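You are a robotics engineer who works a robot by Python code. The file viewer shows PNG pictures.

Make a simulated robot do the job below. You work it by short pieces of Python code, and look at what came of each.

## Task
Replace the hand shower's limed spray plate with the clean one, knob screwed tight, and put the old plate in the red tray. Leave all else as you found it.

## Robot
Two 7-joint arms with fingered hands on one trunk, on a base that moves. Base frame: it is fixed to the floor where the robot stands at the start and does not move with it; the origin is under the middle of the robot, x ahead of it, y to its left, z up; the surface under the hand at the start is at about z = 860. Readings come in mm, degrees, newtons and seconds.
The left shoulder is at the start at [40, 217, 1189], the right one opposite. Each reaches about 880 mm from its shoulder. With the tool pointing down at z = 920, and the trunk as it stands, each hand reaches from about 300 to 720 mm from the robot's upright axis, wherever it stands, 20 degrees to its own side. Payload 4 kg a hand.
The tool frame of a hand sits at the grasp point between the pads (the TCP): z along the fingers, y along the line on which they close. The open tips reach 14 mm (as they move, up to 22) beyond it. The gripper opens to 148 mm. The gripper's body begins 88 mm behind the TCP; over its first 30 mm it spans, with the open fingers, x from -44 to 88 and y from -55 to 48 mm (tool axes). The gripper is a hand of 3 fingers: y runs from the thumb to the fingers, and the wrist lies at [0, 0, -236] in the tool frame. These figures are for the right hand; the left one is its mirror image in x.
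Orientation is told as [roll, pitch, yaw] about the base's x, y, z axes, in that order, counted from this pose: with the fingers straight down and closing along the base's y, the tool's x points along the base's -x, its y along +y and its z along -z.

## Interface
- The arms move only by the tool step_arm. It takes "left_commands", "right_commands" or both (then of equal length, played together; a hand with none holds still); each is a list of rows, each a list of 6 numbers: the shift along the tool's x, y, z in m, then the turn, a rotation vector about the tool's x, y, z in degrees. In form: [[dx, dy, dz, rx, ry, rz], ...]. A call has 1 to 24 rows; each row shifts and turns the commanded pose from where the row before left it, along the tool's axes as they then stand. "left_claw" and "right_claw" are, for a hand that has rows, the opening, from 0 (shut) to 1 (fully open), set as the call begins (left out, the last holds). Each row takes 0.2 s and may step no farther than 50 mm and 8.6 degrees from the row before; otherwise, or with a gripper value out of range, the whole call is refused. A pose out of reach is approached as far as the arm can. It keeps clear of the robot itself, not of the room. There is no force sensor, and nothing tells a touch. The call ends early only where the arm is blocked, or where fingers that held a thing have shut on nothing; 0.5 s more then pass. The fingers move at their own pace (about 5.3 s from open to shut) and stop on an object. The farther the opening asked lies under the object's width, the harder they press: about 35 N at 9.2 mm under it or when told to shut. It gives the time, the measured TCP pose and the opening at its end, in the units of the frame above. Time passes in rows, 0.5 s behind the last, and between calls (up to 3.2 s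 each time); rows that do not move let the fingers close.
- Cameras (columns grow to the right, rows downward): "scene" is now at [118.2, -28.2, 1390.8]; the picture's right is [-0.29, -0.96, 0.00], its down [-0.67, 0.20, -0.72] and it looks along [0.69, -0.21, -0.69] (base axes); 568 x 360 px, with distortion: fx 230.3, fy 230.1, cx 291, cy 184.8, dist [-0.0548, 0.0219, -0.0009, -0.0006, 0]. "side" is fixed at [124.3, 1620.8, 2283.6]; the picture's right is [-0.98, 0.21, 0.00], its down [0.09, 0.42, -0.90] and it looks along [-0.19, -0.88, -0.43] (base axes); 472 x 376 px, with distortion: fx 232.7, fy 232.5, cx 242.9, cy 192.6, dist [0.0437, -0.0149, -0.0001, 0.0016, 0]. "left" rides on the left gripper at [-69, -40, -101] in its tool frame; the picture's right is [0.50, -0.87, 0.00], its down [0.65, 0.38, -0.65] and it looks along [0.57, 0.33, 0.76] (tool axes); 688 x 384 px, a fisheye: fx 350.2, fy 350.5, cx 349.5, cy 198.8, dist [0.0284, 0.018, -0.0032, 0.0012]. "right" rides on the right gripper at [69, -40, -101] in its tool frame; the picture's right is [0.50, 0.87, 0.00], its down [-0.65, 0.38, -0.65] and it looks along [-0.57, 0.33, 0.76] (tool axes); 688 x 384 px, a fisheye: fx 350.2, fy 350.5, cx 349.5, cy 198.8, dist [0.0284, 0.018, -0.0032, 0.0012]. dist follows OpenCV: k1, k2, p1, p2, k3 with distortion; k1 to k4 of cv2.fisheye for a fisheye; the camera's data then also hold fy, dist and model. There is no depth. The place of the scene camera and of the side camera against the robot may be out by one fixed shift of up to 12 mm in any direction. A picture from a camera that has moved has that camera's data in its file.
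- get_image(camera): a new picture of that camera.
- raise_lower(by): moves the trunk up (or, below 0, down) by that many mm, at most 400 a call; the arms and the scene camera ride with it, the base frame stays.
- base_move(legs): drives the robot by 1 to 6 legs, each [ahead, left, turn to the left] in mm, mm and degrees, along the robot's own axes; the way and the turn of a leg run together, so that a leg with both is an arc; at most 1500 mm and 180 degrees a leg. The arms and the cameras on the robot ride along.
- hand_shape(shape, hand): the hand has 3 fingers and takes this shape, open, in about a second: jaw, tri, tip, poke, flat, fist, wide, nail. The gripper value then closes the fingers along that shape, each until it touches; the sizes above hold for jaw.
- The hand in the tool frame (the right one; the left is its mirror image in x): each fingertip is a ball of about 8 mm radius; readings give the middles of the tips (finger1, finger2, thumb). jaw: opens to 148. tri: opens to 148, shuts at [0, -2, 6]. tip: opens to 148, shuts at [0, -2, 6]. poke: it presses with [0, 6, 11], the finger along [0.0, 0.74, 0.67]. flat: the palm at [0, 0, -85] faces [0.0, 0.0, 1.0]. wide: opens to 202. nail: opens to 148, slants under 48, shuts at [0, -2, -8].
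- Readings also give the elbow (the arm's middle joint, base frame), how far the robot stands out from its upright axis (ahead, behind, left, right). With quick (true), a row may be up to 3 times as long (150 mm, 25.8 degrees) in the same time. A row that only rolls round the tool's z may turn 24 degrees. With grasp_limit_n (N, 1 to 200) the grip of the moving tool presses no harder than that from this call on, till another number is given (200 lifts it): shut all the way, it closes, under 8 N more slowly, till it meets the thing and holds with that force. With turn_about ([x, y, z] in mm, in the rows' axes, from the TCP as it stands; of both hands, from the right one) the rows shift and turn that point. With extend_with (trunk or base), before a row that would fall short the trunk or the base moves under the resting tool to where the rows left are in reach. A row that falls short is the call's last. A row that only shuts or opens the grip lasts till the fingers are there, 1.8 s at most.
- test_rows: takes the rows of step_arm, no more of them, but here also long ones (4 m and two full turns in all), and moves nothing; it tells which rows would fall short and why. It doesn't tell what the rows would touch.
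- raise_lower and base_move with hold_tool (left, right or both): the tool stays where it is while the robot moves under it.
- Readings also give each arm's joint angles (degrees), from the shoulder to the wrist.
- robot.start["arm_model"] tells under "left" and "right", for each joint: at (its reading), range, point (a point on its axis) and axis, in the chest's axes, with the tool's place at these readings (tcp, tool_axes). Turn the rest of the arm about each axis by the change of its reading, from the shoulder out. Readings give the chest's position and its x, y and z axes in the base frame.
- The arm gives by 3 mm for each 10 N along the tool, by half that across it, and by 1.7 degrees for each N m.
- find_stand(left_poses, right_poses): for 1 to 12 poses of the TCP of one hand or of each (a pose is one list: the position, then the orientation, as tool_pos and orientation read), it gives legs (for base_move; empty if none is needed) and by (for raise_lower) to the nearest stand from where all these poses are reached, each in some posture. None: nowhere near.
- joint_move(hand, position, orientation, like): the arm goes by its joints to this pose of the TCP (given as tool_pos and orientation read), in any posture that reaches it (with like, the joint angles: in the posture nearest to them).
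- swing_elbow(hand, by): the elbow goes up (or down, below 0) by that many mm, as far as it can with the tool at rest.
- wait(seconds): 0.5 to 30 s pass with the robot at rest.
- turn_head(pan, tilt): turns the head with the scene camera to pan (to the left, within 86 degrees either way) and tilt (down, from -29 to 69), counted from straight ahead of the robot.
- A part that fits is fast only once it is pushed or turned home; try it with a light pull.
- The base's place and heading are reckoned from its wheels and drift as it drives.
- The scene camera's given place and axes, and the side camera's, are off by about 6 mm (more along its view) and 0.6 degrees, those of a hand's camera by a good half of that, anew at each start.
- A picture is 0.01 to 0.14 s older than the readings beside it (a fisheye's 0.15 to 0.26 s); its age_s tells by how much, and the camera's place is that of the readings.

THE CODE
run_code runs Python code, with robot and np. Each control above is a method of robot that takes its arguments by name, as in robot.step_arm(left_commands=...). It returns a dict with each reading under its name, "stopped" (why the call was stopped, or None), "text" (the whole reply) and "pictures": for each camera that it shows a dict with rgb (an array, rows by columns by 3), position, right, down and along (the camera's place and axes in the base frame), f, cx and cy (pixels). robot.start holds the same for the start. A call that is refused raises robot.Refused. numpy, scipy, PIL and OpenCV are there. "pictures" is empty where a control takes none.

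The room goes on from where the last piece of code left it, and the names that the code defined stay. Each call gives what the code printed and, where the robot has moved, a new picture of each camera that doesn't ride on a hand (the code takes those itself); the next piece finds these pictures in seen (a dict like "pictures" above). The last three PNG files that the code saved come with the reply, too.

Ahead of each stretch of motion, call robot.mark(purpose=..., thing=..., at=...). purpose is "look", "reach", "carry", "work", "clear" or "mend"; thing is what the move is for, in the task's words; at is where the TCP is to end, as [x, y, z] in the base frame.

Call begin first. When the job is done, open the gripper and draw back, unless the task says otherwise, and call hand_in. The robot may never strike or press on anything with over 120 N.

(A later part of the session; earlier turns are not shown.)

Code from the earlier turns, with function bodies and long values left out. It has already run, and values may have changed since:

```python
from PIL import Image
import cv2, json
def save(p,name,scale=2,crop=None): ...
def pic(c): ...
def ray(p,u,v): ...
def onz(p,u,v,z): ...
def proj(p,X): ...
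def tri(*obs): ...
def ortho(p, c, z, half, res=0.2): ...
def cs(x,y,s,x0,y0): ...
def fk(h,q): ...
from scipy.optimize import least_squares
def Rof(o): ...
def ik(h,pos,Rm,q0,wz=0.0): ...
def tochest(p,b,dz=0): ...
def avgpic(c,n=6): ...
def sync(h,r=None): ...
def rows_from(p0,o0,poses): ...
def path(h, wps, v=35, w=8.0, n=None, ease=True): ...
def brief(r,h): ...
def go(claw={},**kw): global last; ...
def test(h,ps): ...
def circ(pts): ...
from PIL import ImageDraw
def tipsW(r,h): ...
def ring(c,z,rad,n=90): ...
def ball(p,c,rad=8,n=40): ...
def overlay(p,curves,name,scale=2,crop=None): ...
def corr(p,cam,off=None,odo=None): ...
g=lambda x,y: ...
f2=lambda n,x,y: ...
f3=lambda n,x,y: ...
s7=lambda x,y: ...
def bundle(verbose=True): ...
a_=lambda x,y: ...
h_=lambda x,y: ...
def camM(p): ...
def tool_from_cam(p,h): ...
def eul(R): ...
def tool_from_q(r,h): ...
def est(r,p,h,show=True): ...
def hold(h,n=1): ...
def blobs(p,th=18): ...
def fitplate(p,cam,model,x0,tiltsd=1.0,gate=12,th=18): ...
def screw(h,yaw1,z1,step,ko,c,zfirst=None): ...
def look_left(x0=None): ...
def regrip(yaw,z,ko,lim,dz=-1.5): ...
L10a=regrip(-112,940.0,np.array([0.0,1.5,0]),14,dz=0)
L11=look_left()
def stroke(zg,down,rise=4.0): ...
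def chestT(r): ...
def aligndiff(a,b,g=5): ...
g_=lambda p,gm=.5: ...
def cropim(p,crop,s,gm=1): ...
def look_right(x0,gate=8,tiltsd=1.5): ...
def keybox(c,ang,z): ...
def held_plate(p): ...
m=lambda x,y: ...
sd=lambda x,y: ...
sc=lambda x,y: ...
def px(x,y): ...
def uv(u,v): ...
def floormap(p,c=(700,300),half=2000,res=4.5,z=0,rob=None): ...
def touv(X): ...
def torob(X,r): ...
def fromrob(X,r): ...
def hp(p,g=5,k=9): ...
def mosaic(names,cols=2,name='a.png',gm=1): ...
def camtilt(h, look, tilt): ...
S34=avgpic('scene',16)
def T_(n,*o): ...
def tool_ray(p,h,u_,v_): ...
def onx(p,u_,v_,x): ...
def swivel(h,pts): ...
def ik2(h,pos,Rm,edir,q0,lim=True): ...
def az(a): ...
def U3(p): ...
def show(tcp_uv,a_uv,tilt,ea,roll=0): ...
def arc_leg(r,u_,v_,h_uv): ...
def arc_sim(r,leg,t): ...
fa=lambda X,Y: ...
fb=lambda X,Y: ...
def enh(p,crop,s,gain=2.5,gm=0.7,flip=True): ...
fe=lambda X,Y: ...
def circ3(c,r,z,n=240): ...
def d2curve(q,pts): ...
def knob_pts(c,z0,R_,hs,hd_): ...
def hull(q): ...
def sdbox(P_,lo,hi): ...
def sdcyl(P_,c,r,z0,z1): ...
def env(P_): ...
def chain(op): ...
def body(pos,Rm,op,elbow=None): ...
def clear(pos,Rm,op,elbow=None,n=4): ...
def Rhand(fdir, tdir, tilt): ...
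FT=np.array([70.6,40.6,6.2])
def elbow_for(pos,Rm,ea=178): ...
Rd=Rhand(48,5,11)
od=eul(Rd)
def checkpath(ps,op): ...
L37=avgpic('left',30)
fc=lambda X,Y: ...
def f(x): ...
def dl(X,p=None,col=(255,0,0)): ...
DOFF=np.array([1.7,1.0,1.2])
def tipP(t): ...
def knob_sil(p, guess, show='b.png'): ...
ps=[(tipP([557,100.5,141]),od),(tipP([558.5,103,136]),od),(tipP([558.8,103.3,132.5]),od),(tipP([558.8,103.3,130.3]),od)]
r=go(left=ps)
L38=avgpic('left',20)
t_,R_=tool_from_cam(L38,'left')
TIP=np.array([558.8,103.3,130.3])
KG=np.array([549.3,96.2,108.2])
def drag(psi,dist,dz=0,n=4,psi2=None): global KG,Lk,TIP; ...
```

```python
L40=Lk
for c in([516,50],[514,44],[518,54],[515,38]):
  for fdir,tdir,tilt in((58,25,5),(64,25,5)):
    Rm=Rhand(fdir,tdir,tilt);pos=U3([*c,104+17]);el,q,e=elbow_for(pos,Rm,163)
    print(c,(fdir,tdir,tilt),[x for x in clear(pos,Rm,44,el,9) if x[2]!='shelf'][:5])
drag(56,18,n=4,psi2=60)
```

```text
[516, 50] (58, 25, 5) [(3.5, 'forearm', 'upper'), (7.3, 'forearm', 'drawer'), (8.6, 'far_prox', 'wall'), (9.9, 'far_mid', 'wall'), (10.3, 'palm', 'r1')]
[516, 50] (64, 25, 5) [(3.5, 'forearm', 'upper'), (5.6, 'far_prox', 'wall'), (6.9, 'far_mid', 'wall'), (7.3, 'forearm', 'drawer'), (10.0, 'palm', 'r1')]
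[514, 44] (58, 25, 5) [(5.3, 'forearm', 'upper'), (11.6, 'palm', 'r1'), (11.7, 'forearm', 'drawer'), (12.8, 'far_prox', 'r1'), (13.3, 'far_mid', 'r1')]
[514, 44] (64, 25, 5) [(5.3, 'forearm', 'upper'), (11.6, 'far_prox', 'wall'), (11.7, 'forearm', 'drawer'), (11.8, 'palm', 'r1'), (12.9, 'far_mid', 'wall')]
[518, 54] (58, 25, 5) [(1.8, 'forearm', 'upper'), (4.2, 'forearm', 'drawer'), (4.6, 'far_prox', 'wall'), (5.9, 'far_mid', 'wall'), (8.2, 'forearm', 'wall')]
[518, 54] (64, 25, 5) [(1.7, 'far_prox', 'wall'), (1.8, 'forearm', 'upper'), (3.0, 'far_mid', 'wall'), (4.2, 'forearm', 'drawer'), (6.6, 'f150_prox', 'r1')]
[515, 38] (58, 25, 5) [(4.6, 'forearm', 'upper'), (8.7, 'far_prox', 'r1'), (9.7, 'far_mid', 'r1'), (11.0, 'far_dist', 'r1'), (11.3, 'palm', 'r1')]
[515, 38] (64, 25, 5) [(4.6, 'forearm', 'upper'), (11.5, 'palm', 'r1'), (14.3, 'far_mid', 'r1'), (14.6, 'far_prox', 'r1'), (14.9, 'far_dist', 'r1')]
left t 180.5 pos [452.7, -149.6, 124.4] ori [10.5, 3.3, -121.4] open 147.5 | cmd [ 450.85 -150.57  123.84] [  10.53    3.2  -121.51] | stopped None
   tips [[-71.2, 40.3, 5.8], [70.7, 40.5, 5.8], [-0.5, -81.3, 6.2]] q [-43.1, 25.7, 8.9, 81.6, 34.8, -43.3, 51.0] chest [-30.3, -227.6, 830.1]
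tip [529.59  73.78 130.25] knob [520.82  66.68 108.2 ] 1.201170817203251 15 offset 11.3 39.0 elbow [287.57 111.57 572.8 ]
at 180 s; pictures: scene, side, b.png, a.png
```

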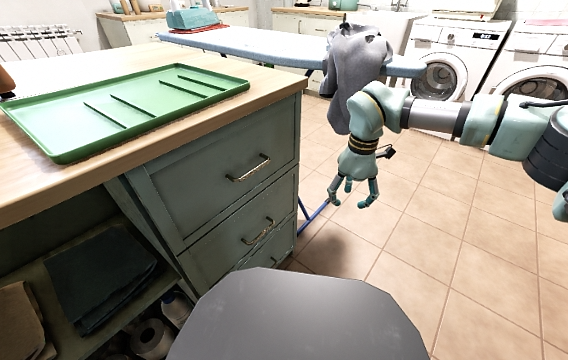

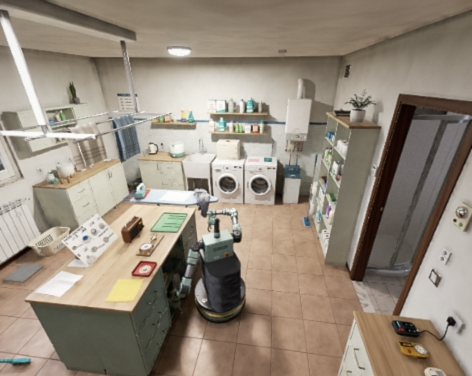

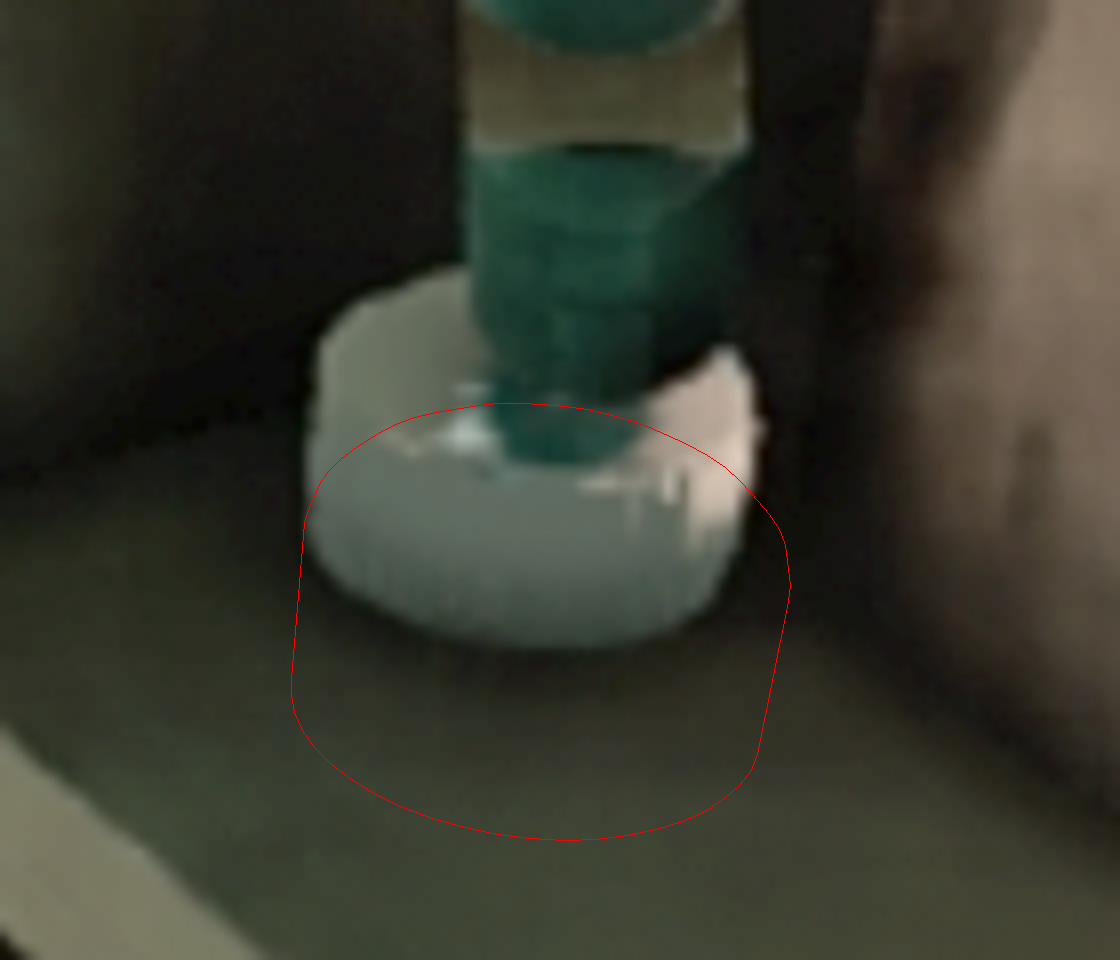

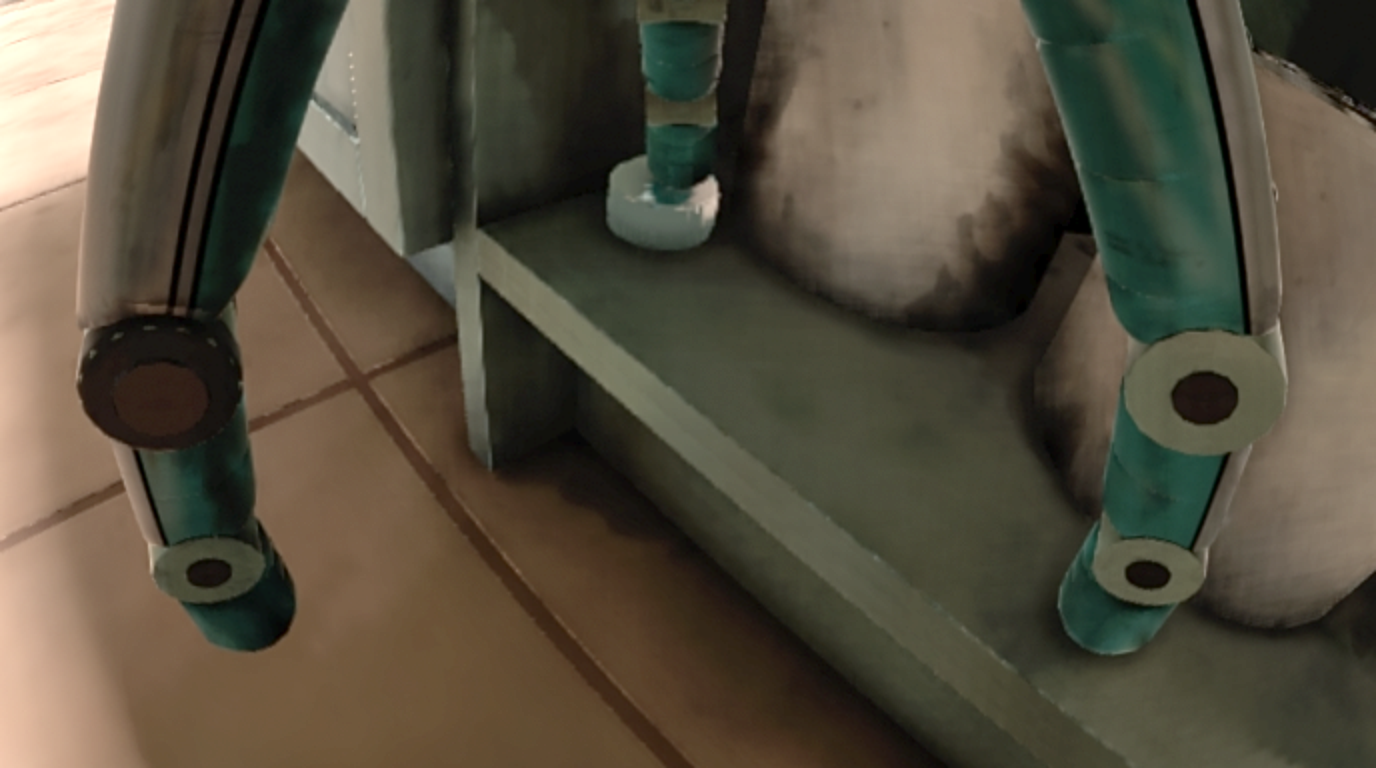

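```python
L41=Lk
x,e,n_=knob_sil(L41,[535.5,83.5,107.5]);print(x,e,n_);KG=x
Rd2=Rhand(47,-5,10);od2=eul(Rd2)
DOFF=np.array([.8,1.,.3])
tgt=KG+az(43)*28;tgt[1]=min(tgt[1],103.3);tgt[2]=121.5;print(tgt)
tp2=lambda t,R_:U3(np.array(t)-DOFF)-R_@FT
Rmid=Rhand(47.5,0,10.5)
ps=[(tp2(TIP+[0,0,7],Rd),od),(tp2([*(TIP*.6+tgt*.4)[:2],141],Rmid),eul(Rmid)),(tp2([*(TIP*.15+tgt*.85)[:2],139],Rd2),od2),(tp2([*tgt[:2],132],Rd2),od2),(tp2([*tgt[:2],125],Rd2),od2),(tp2(tgt,Rd2),od2)]
for p_,o_ in ps[2:]:
    el,q,e=elbow_for(p_,Rof(o_),163);print(clear(p_+U3(DOFF),Rof(o_),147,el,5))
```

```text
[536.7   85.82 107.5 ] 0.2627337991950006 40
[557.18 103.3  121.5 ]
[(8.4, 'far_dist', 'wall'), (9.8, 'far_mid', 'wall'), (10.4, 'far_dist', 'r1'), (12.7, 'far_mid', 'r1'), (16.5, 'far_prox', 'wall')]
[(3.9, 'far_dist', 'wall'), (5.3, 'far_mid', 'wall'), (11.3, 'far_dist', 'r1'), (12.0, 'far_prox', 'wall'), (13.1, 'far_mid', 'r1')]
[(3.9, 'far_dist', 'wall'), (5.3, 'far_mid', 'wall'), (9.8, 'f150_dist', 'shelf'), (11.3, 'far_dist', 'r1'), (12.0, 'far_prox', 'wall')]
[(3.9, 'far_dist', 'wall'), (5.3, 'far_mid', 'wall'), (6.3, 'f150_dist', 'shelf'), (9.7, 'far_dist', 'shelf'), (11.3, 'far_dist', 'r1')]
at 180 s; pictures: b.png
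```

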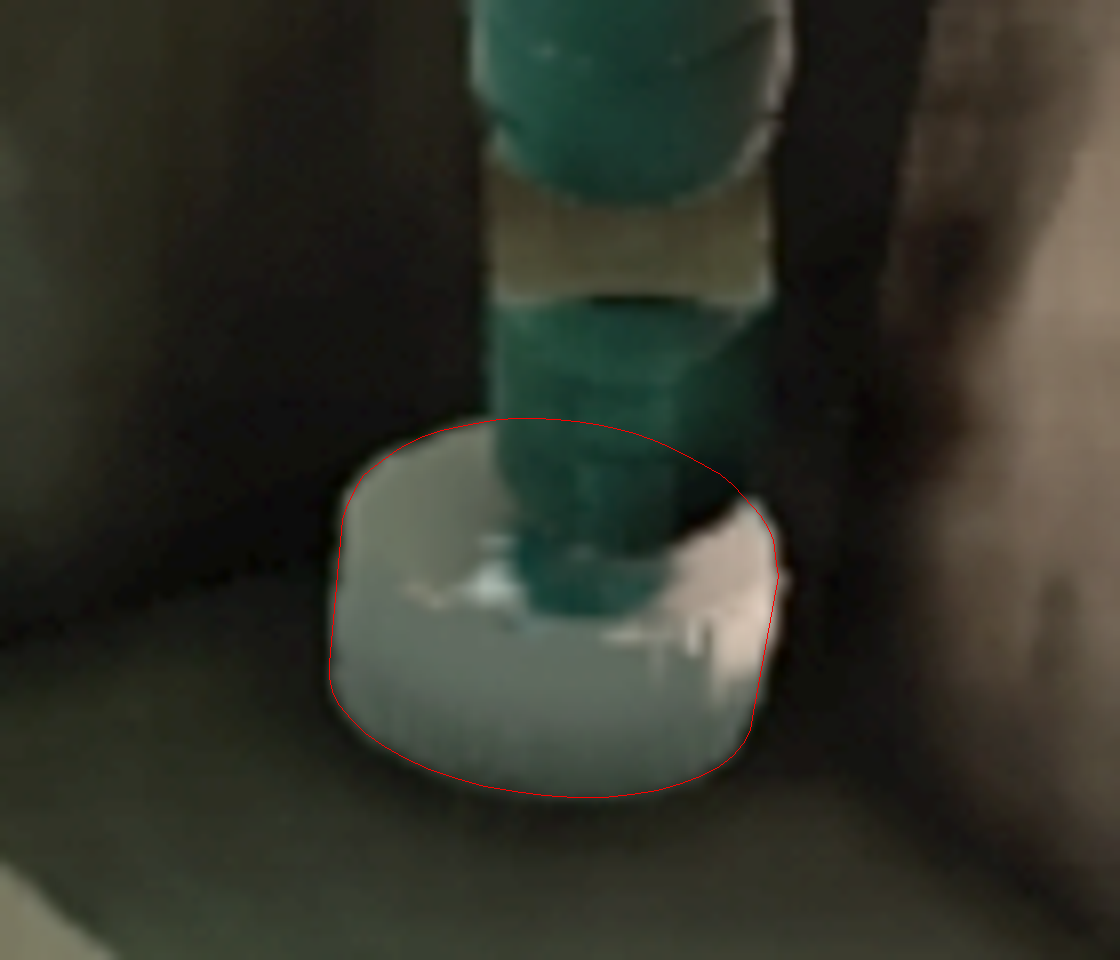

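```python
Rd=Rd2;od=od2;TIP=tgt.copy()
for d_ in(4,5,4):
    TIP=TIP-az(20)*d_;ps.append((tipP(TIP),od))
r=go(left=ps)
def knob_blob(p,near):
    pc=corr(p,'left');g=p['rgb'].astype(np.float32);best=None
    G=g.mean(2);gx=cv2.Sobel(G,cv2.CV_32F,1,0);gy=cv2.Sobel(G,cv2.CV_32F,0,1)
    base=knob_pts([0,0],near[2],16,12,7)
    for du in np.arange(-24,25,1.5):
        for dv in np.arange(-24,25,1.5):
            H=hull(proj(pc,base+U3([near[0]+du,near[1]+dv,0])));c=H[:-1].mean(0)
            sl=np.r_[0,np.cumsum(np.linalg.norm(np.diff(H,axis=0),axis=1))];ss=np.linspace(0,sl[-1],49)[:-1]
            Q=np.c_[np.interp(ss,sl,H[:,0]),np.interp(ss,sl,H[:,1])].astype(np.float32);n=Q-c;n/=np.linalg.norm(n,axis=1)[:,None]
            s_=-(cv2.remap(gx,Q[:,0][None],Q[:,1][None],cv2.INTER_LINEAR)[0]*n[:,0]+cv2.remap(gy,Q[:,0][None],Q[:,1][None],cv2.INTER_LINEAR)[0]*n[:,1])
            s_=np.clip(s_,-10,60).mean()
            if best is None or s_>best[0]: best=(s_,near[0]+du,near[1]+dv)
    return [best[1],best[2],near[2]]
def status(r,g):
    global KG,Lk
    Lk=avgpic('left',16);t_,R_=tool_from_cam(Lk,'left');tp=touv(t_+R_@np.array(r['left_fingertips'][1]))
    x,e,n_=knob_sil(Lk,knob_blob(Lk,g));KG=x;d=tp-x
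    print('tip',tp,'knob',x,e,n_,'offset',np.hypot(*d[:2]).round(1),np.degrees(np.arctan2(d[1],d[0])).round(),'elbow',touv(r['left_elbow']))
    Image.fromarray(enh(Lk,(0,0,688,384),2,1.8)).save('a.png')
status(r,KG-az(35)*8)
```

```text
left t 182.7 pos [474.1, -130.7, 118.9] ori [10.0, 1.5, -122.8] open 148.0 | cmd [ 472.57 -129.61  118.62] [   9.9     1.38 -122.68] | stopped None
   tips [[-71.2, 40.3, 5.8], [71.8, 40.5, 5.8], [-0.5, -81.3, 6.2]] q [-43.7, 30.8, 5.5, 75.0, 42.4, -34.5, 43.7] chest [-30.1, -227.6, 830.1]
tip [544.46  99.15 123.69] knob [535.39  84.62 107.5 ] 0.26780014275362485 48 offset 17.1 58.0 elbow [314.44 117.53 584.6 ]
at 183 s; pictures: scene, side, b.png, a.png
```

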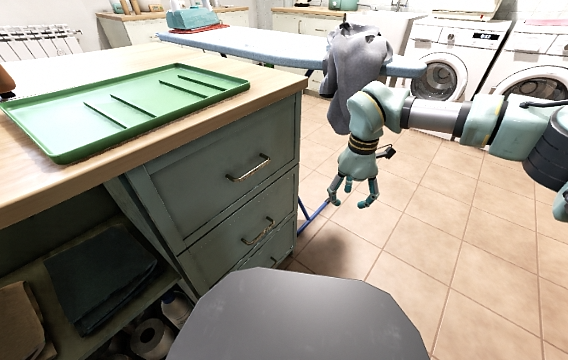

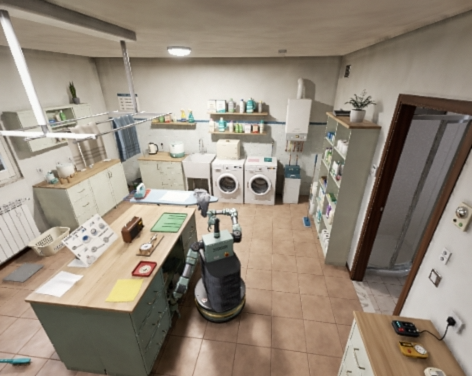

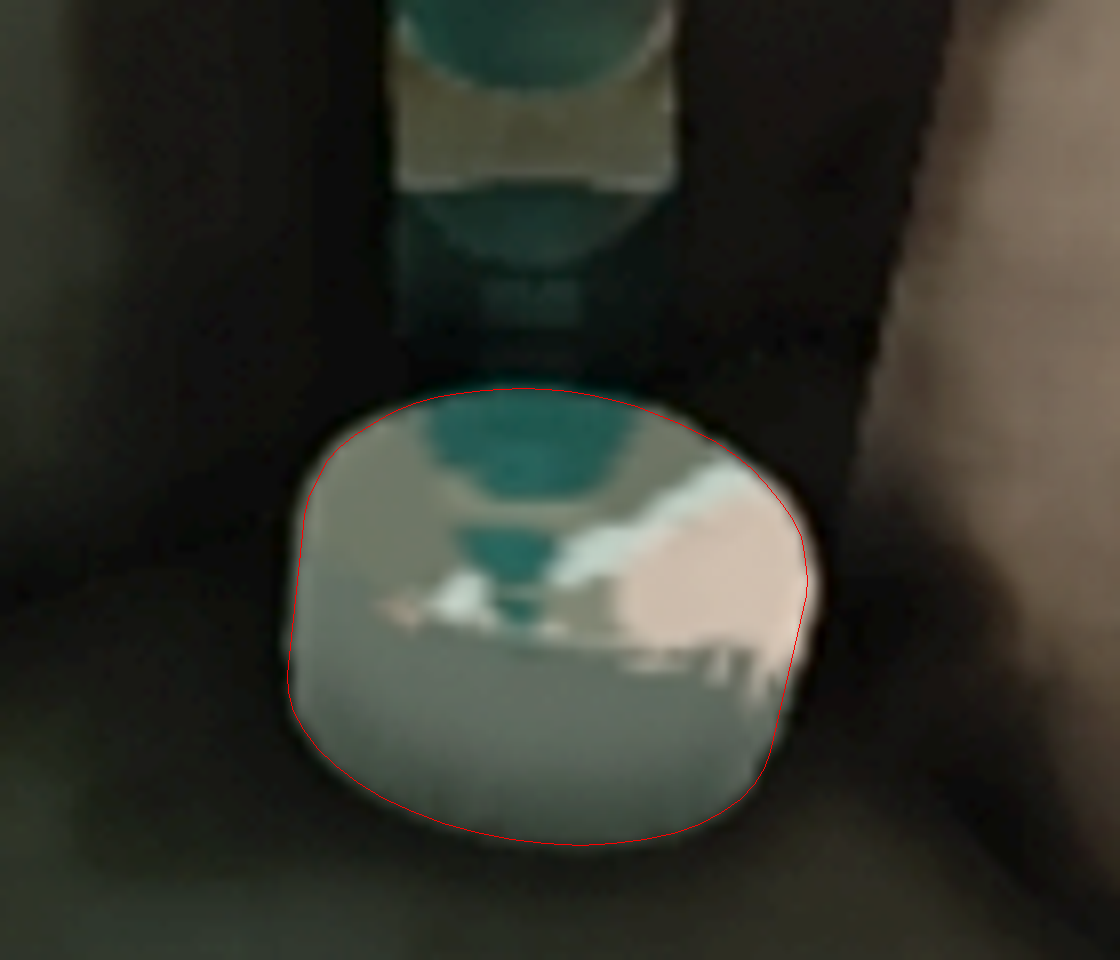

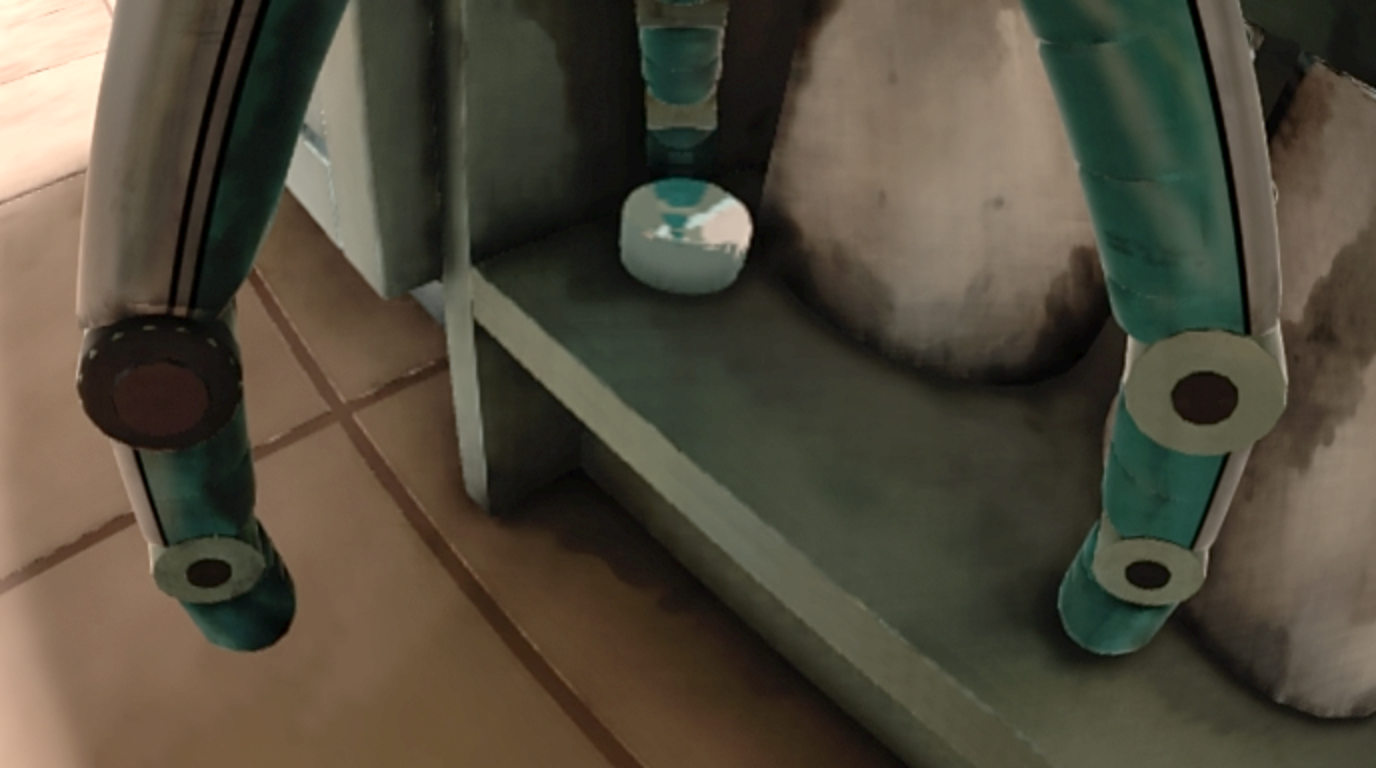

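```python
L42=Lk
def drag(psi,dist,dz=0,n=4,psi2=None):
    global TIP
    ps=[];t0=TIP.copy();wt=np.ones(n);wt[0]=wt[-1]=.6;wt/=wt.sum()
    for i,(w,a) in enumerate(zip(wt,np.linspace(psi,psi if psi2 is None else psi2,n))):
        TIP=TIP-az(a)*dist*w+[0,0,dz*(i==0)];ps.append((tipP(TIP),od))
    r=go(left=ps);status(r,KG+np.r_[(TIP-t0)[:2]*.8,0])
drag(57,19,dz=-3,n=5)
```

```text
left t 184.0 pos [457.8, -140.3, 115.4] ori [10.1, 1.5, -122.8] open 148.0 | cmd [ 457.43 -141.09  115.62] [   9.9     1.38 -122.68] | stopped None
   tips [[-71.2, 40.3, 5.8], [71.8, 40.5, 5.8], [-0.5, -81.3, 6.2]] q [-43.0, 28.3, 6.4, 77.1, 39.1, -37.1, 45.8] chest [-30.2, -227.6, 830.1]
tip [534.88  85.86 120.24] knob [524.66  69.75 107.5 ] 0.25625817802861517 48 offset 19.1 58.0 elbow [300.25 113.27 576.5 ]
at 184 s; pictures: scene, side, b.png, a.png
```

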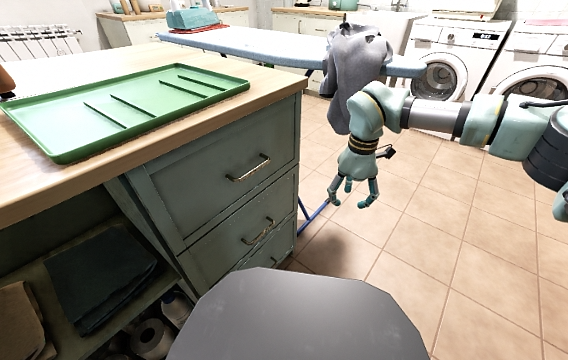

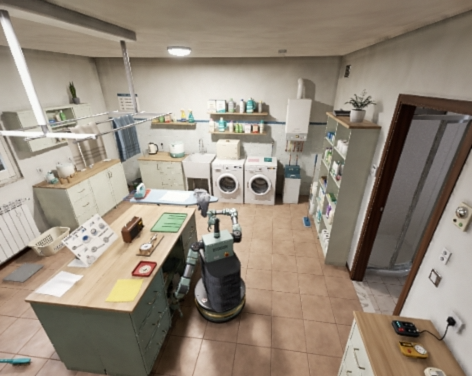

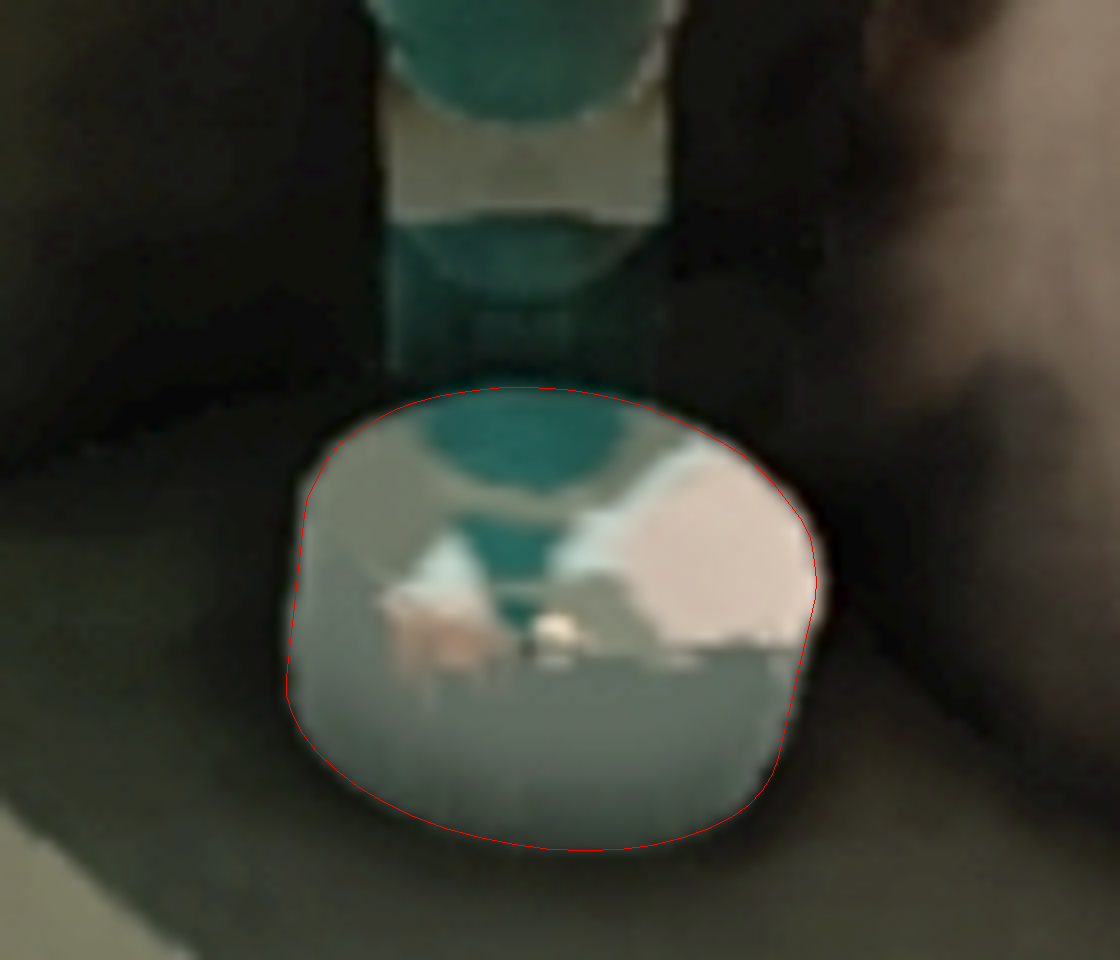

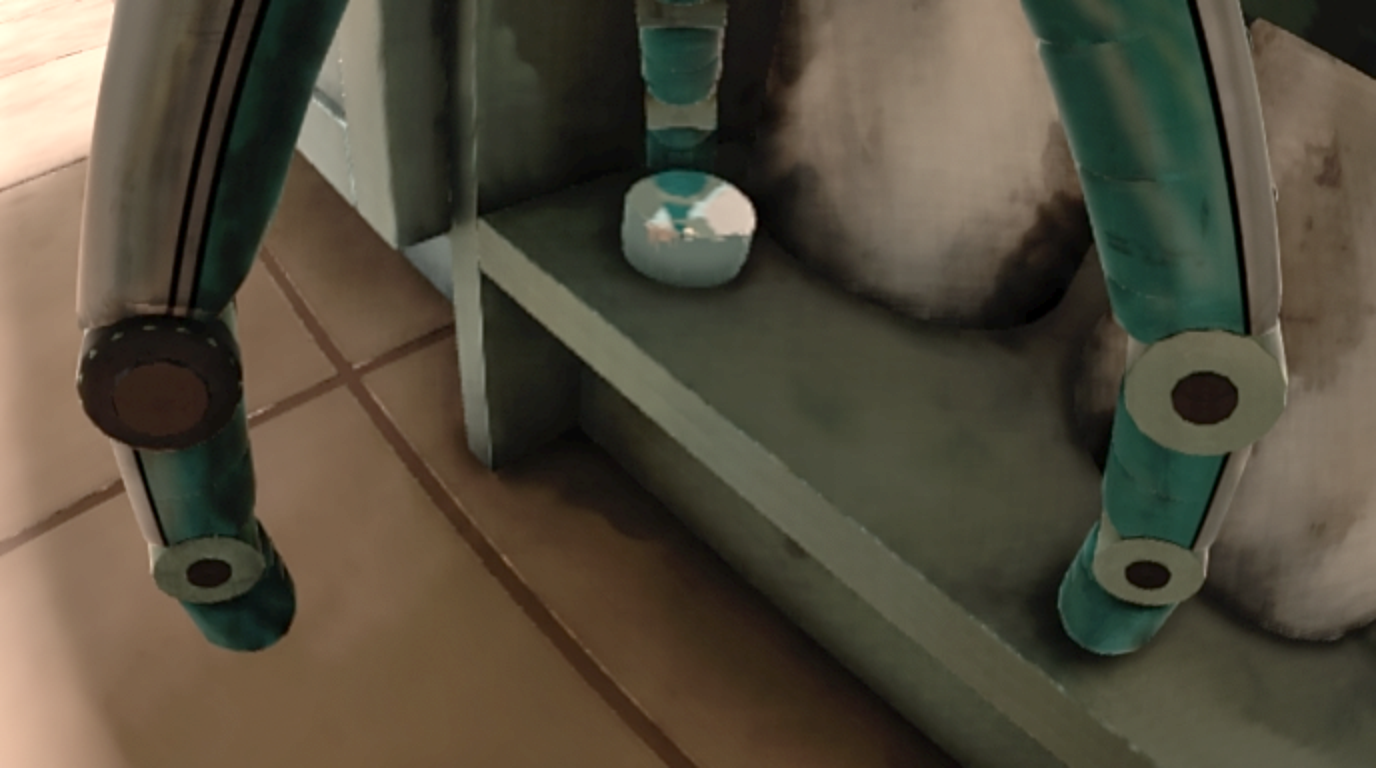

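```python
L43=Lk
drag(44,24,n=6,psi2=66)
```

```text
left t 185.6 pos [439.1, -153.1, 116.9] ori [10.1, 1.5, -122.8] open 148.0 | cmd [ 437.95 -154.83  115.62] [   9.9     1.38 -122.68] | stopped None
   tips [[-71.2, 40.3, 5.8], [71.8, 40.5, 5.8], [-0.5, -81.3, 6.2]] q [-42.5, 25.3, 7.5, 80.3, 35.6, -40.9, 48.4] chest [-30.3, -227.6, 830.1]
tip [520.96  65.   120.94] knob [512.36  49.49 107.5 ] 0.44426672694394126 48 offset 17.7 61.0 elbow [287.85 110.5  570.1 ]
at 186 s; pictures: scene, side, b.png, a.png
```

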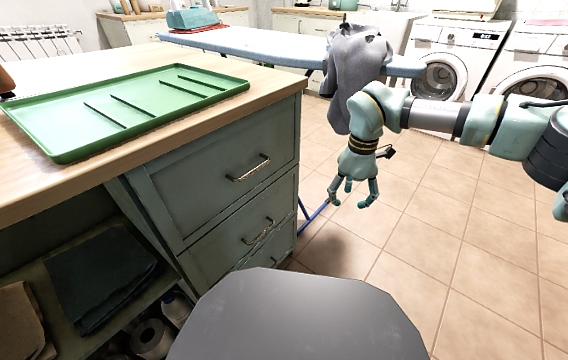

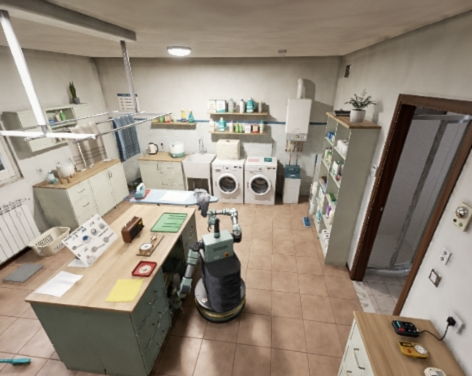

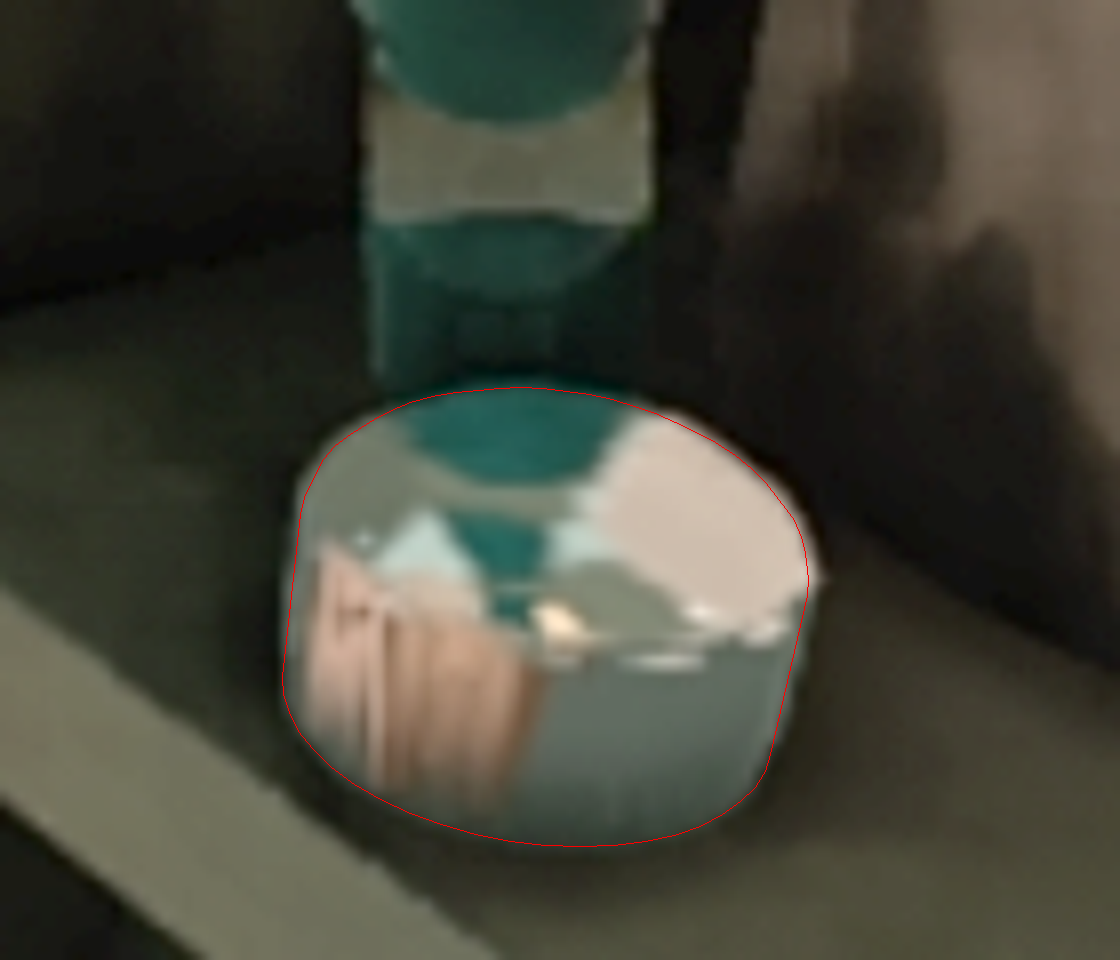

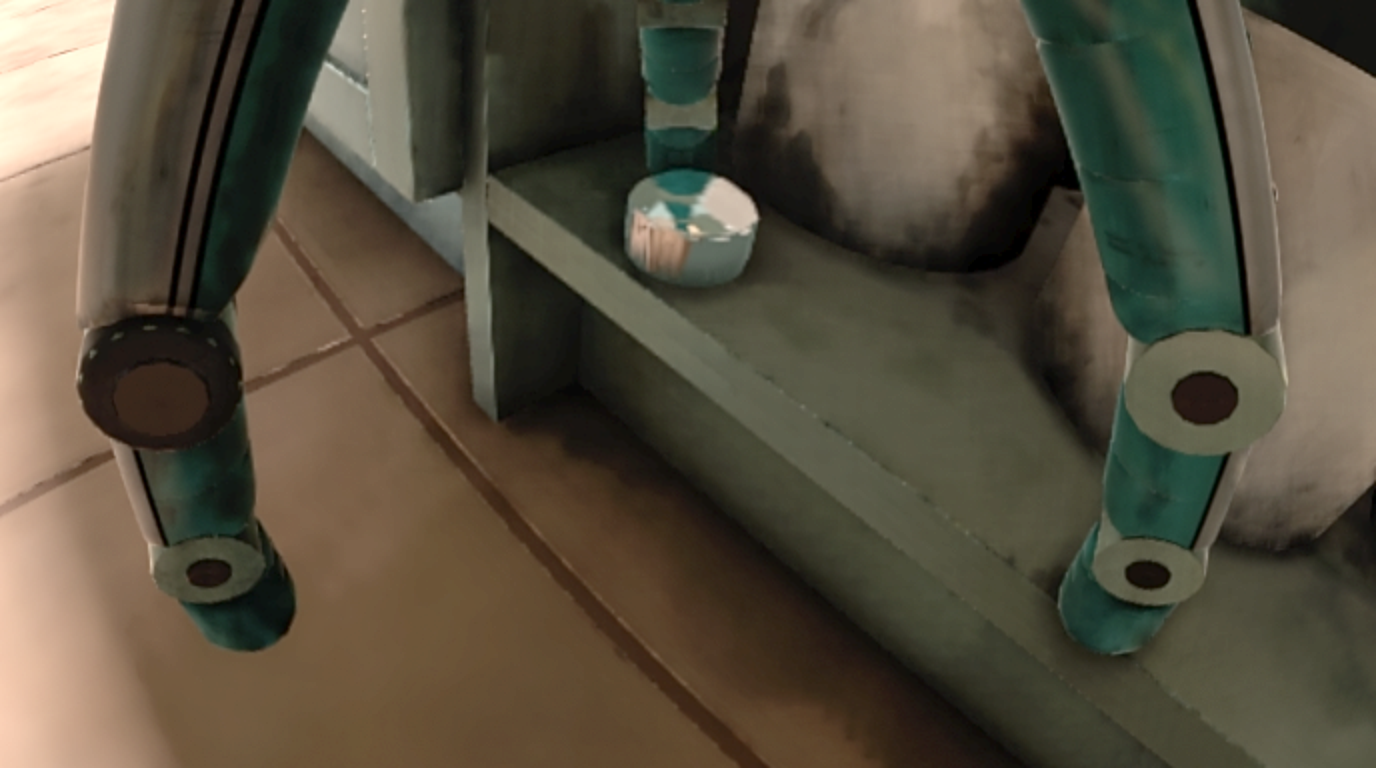

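```python
L44=Lk
out=[]
for n in('L2','L3','L4','L8a','L10a','L11'):
    im=Image.fromarray(cropim(globals()[n],(268,70,428,250),3,0.8)[::-1,::-1]);ImageDraw.Draw(im).text((4,4),n,fill=(255,0,0));out.append(np.array(im))
Image.fromarray(np.vstack([np.hstack(out[:3]),np.hstack(out[3:])])).save('a.png')
Image.fromarray(np.hstack([cropim(L10a,(278,90,418,240),5,0.8)[::-1,::-1],cropim(L11,(278,90,418,240),5,0.8)[::-1,::-1]])).save('b.png')
Image.fromarray(cropim(S34,(178,40,258,105),16,1.3)).save('c.png')
```

```text
at 186 s; pictures: a.png, b.png, c.png
```

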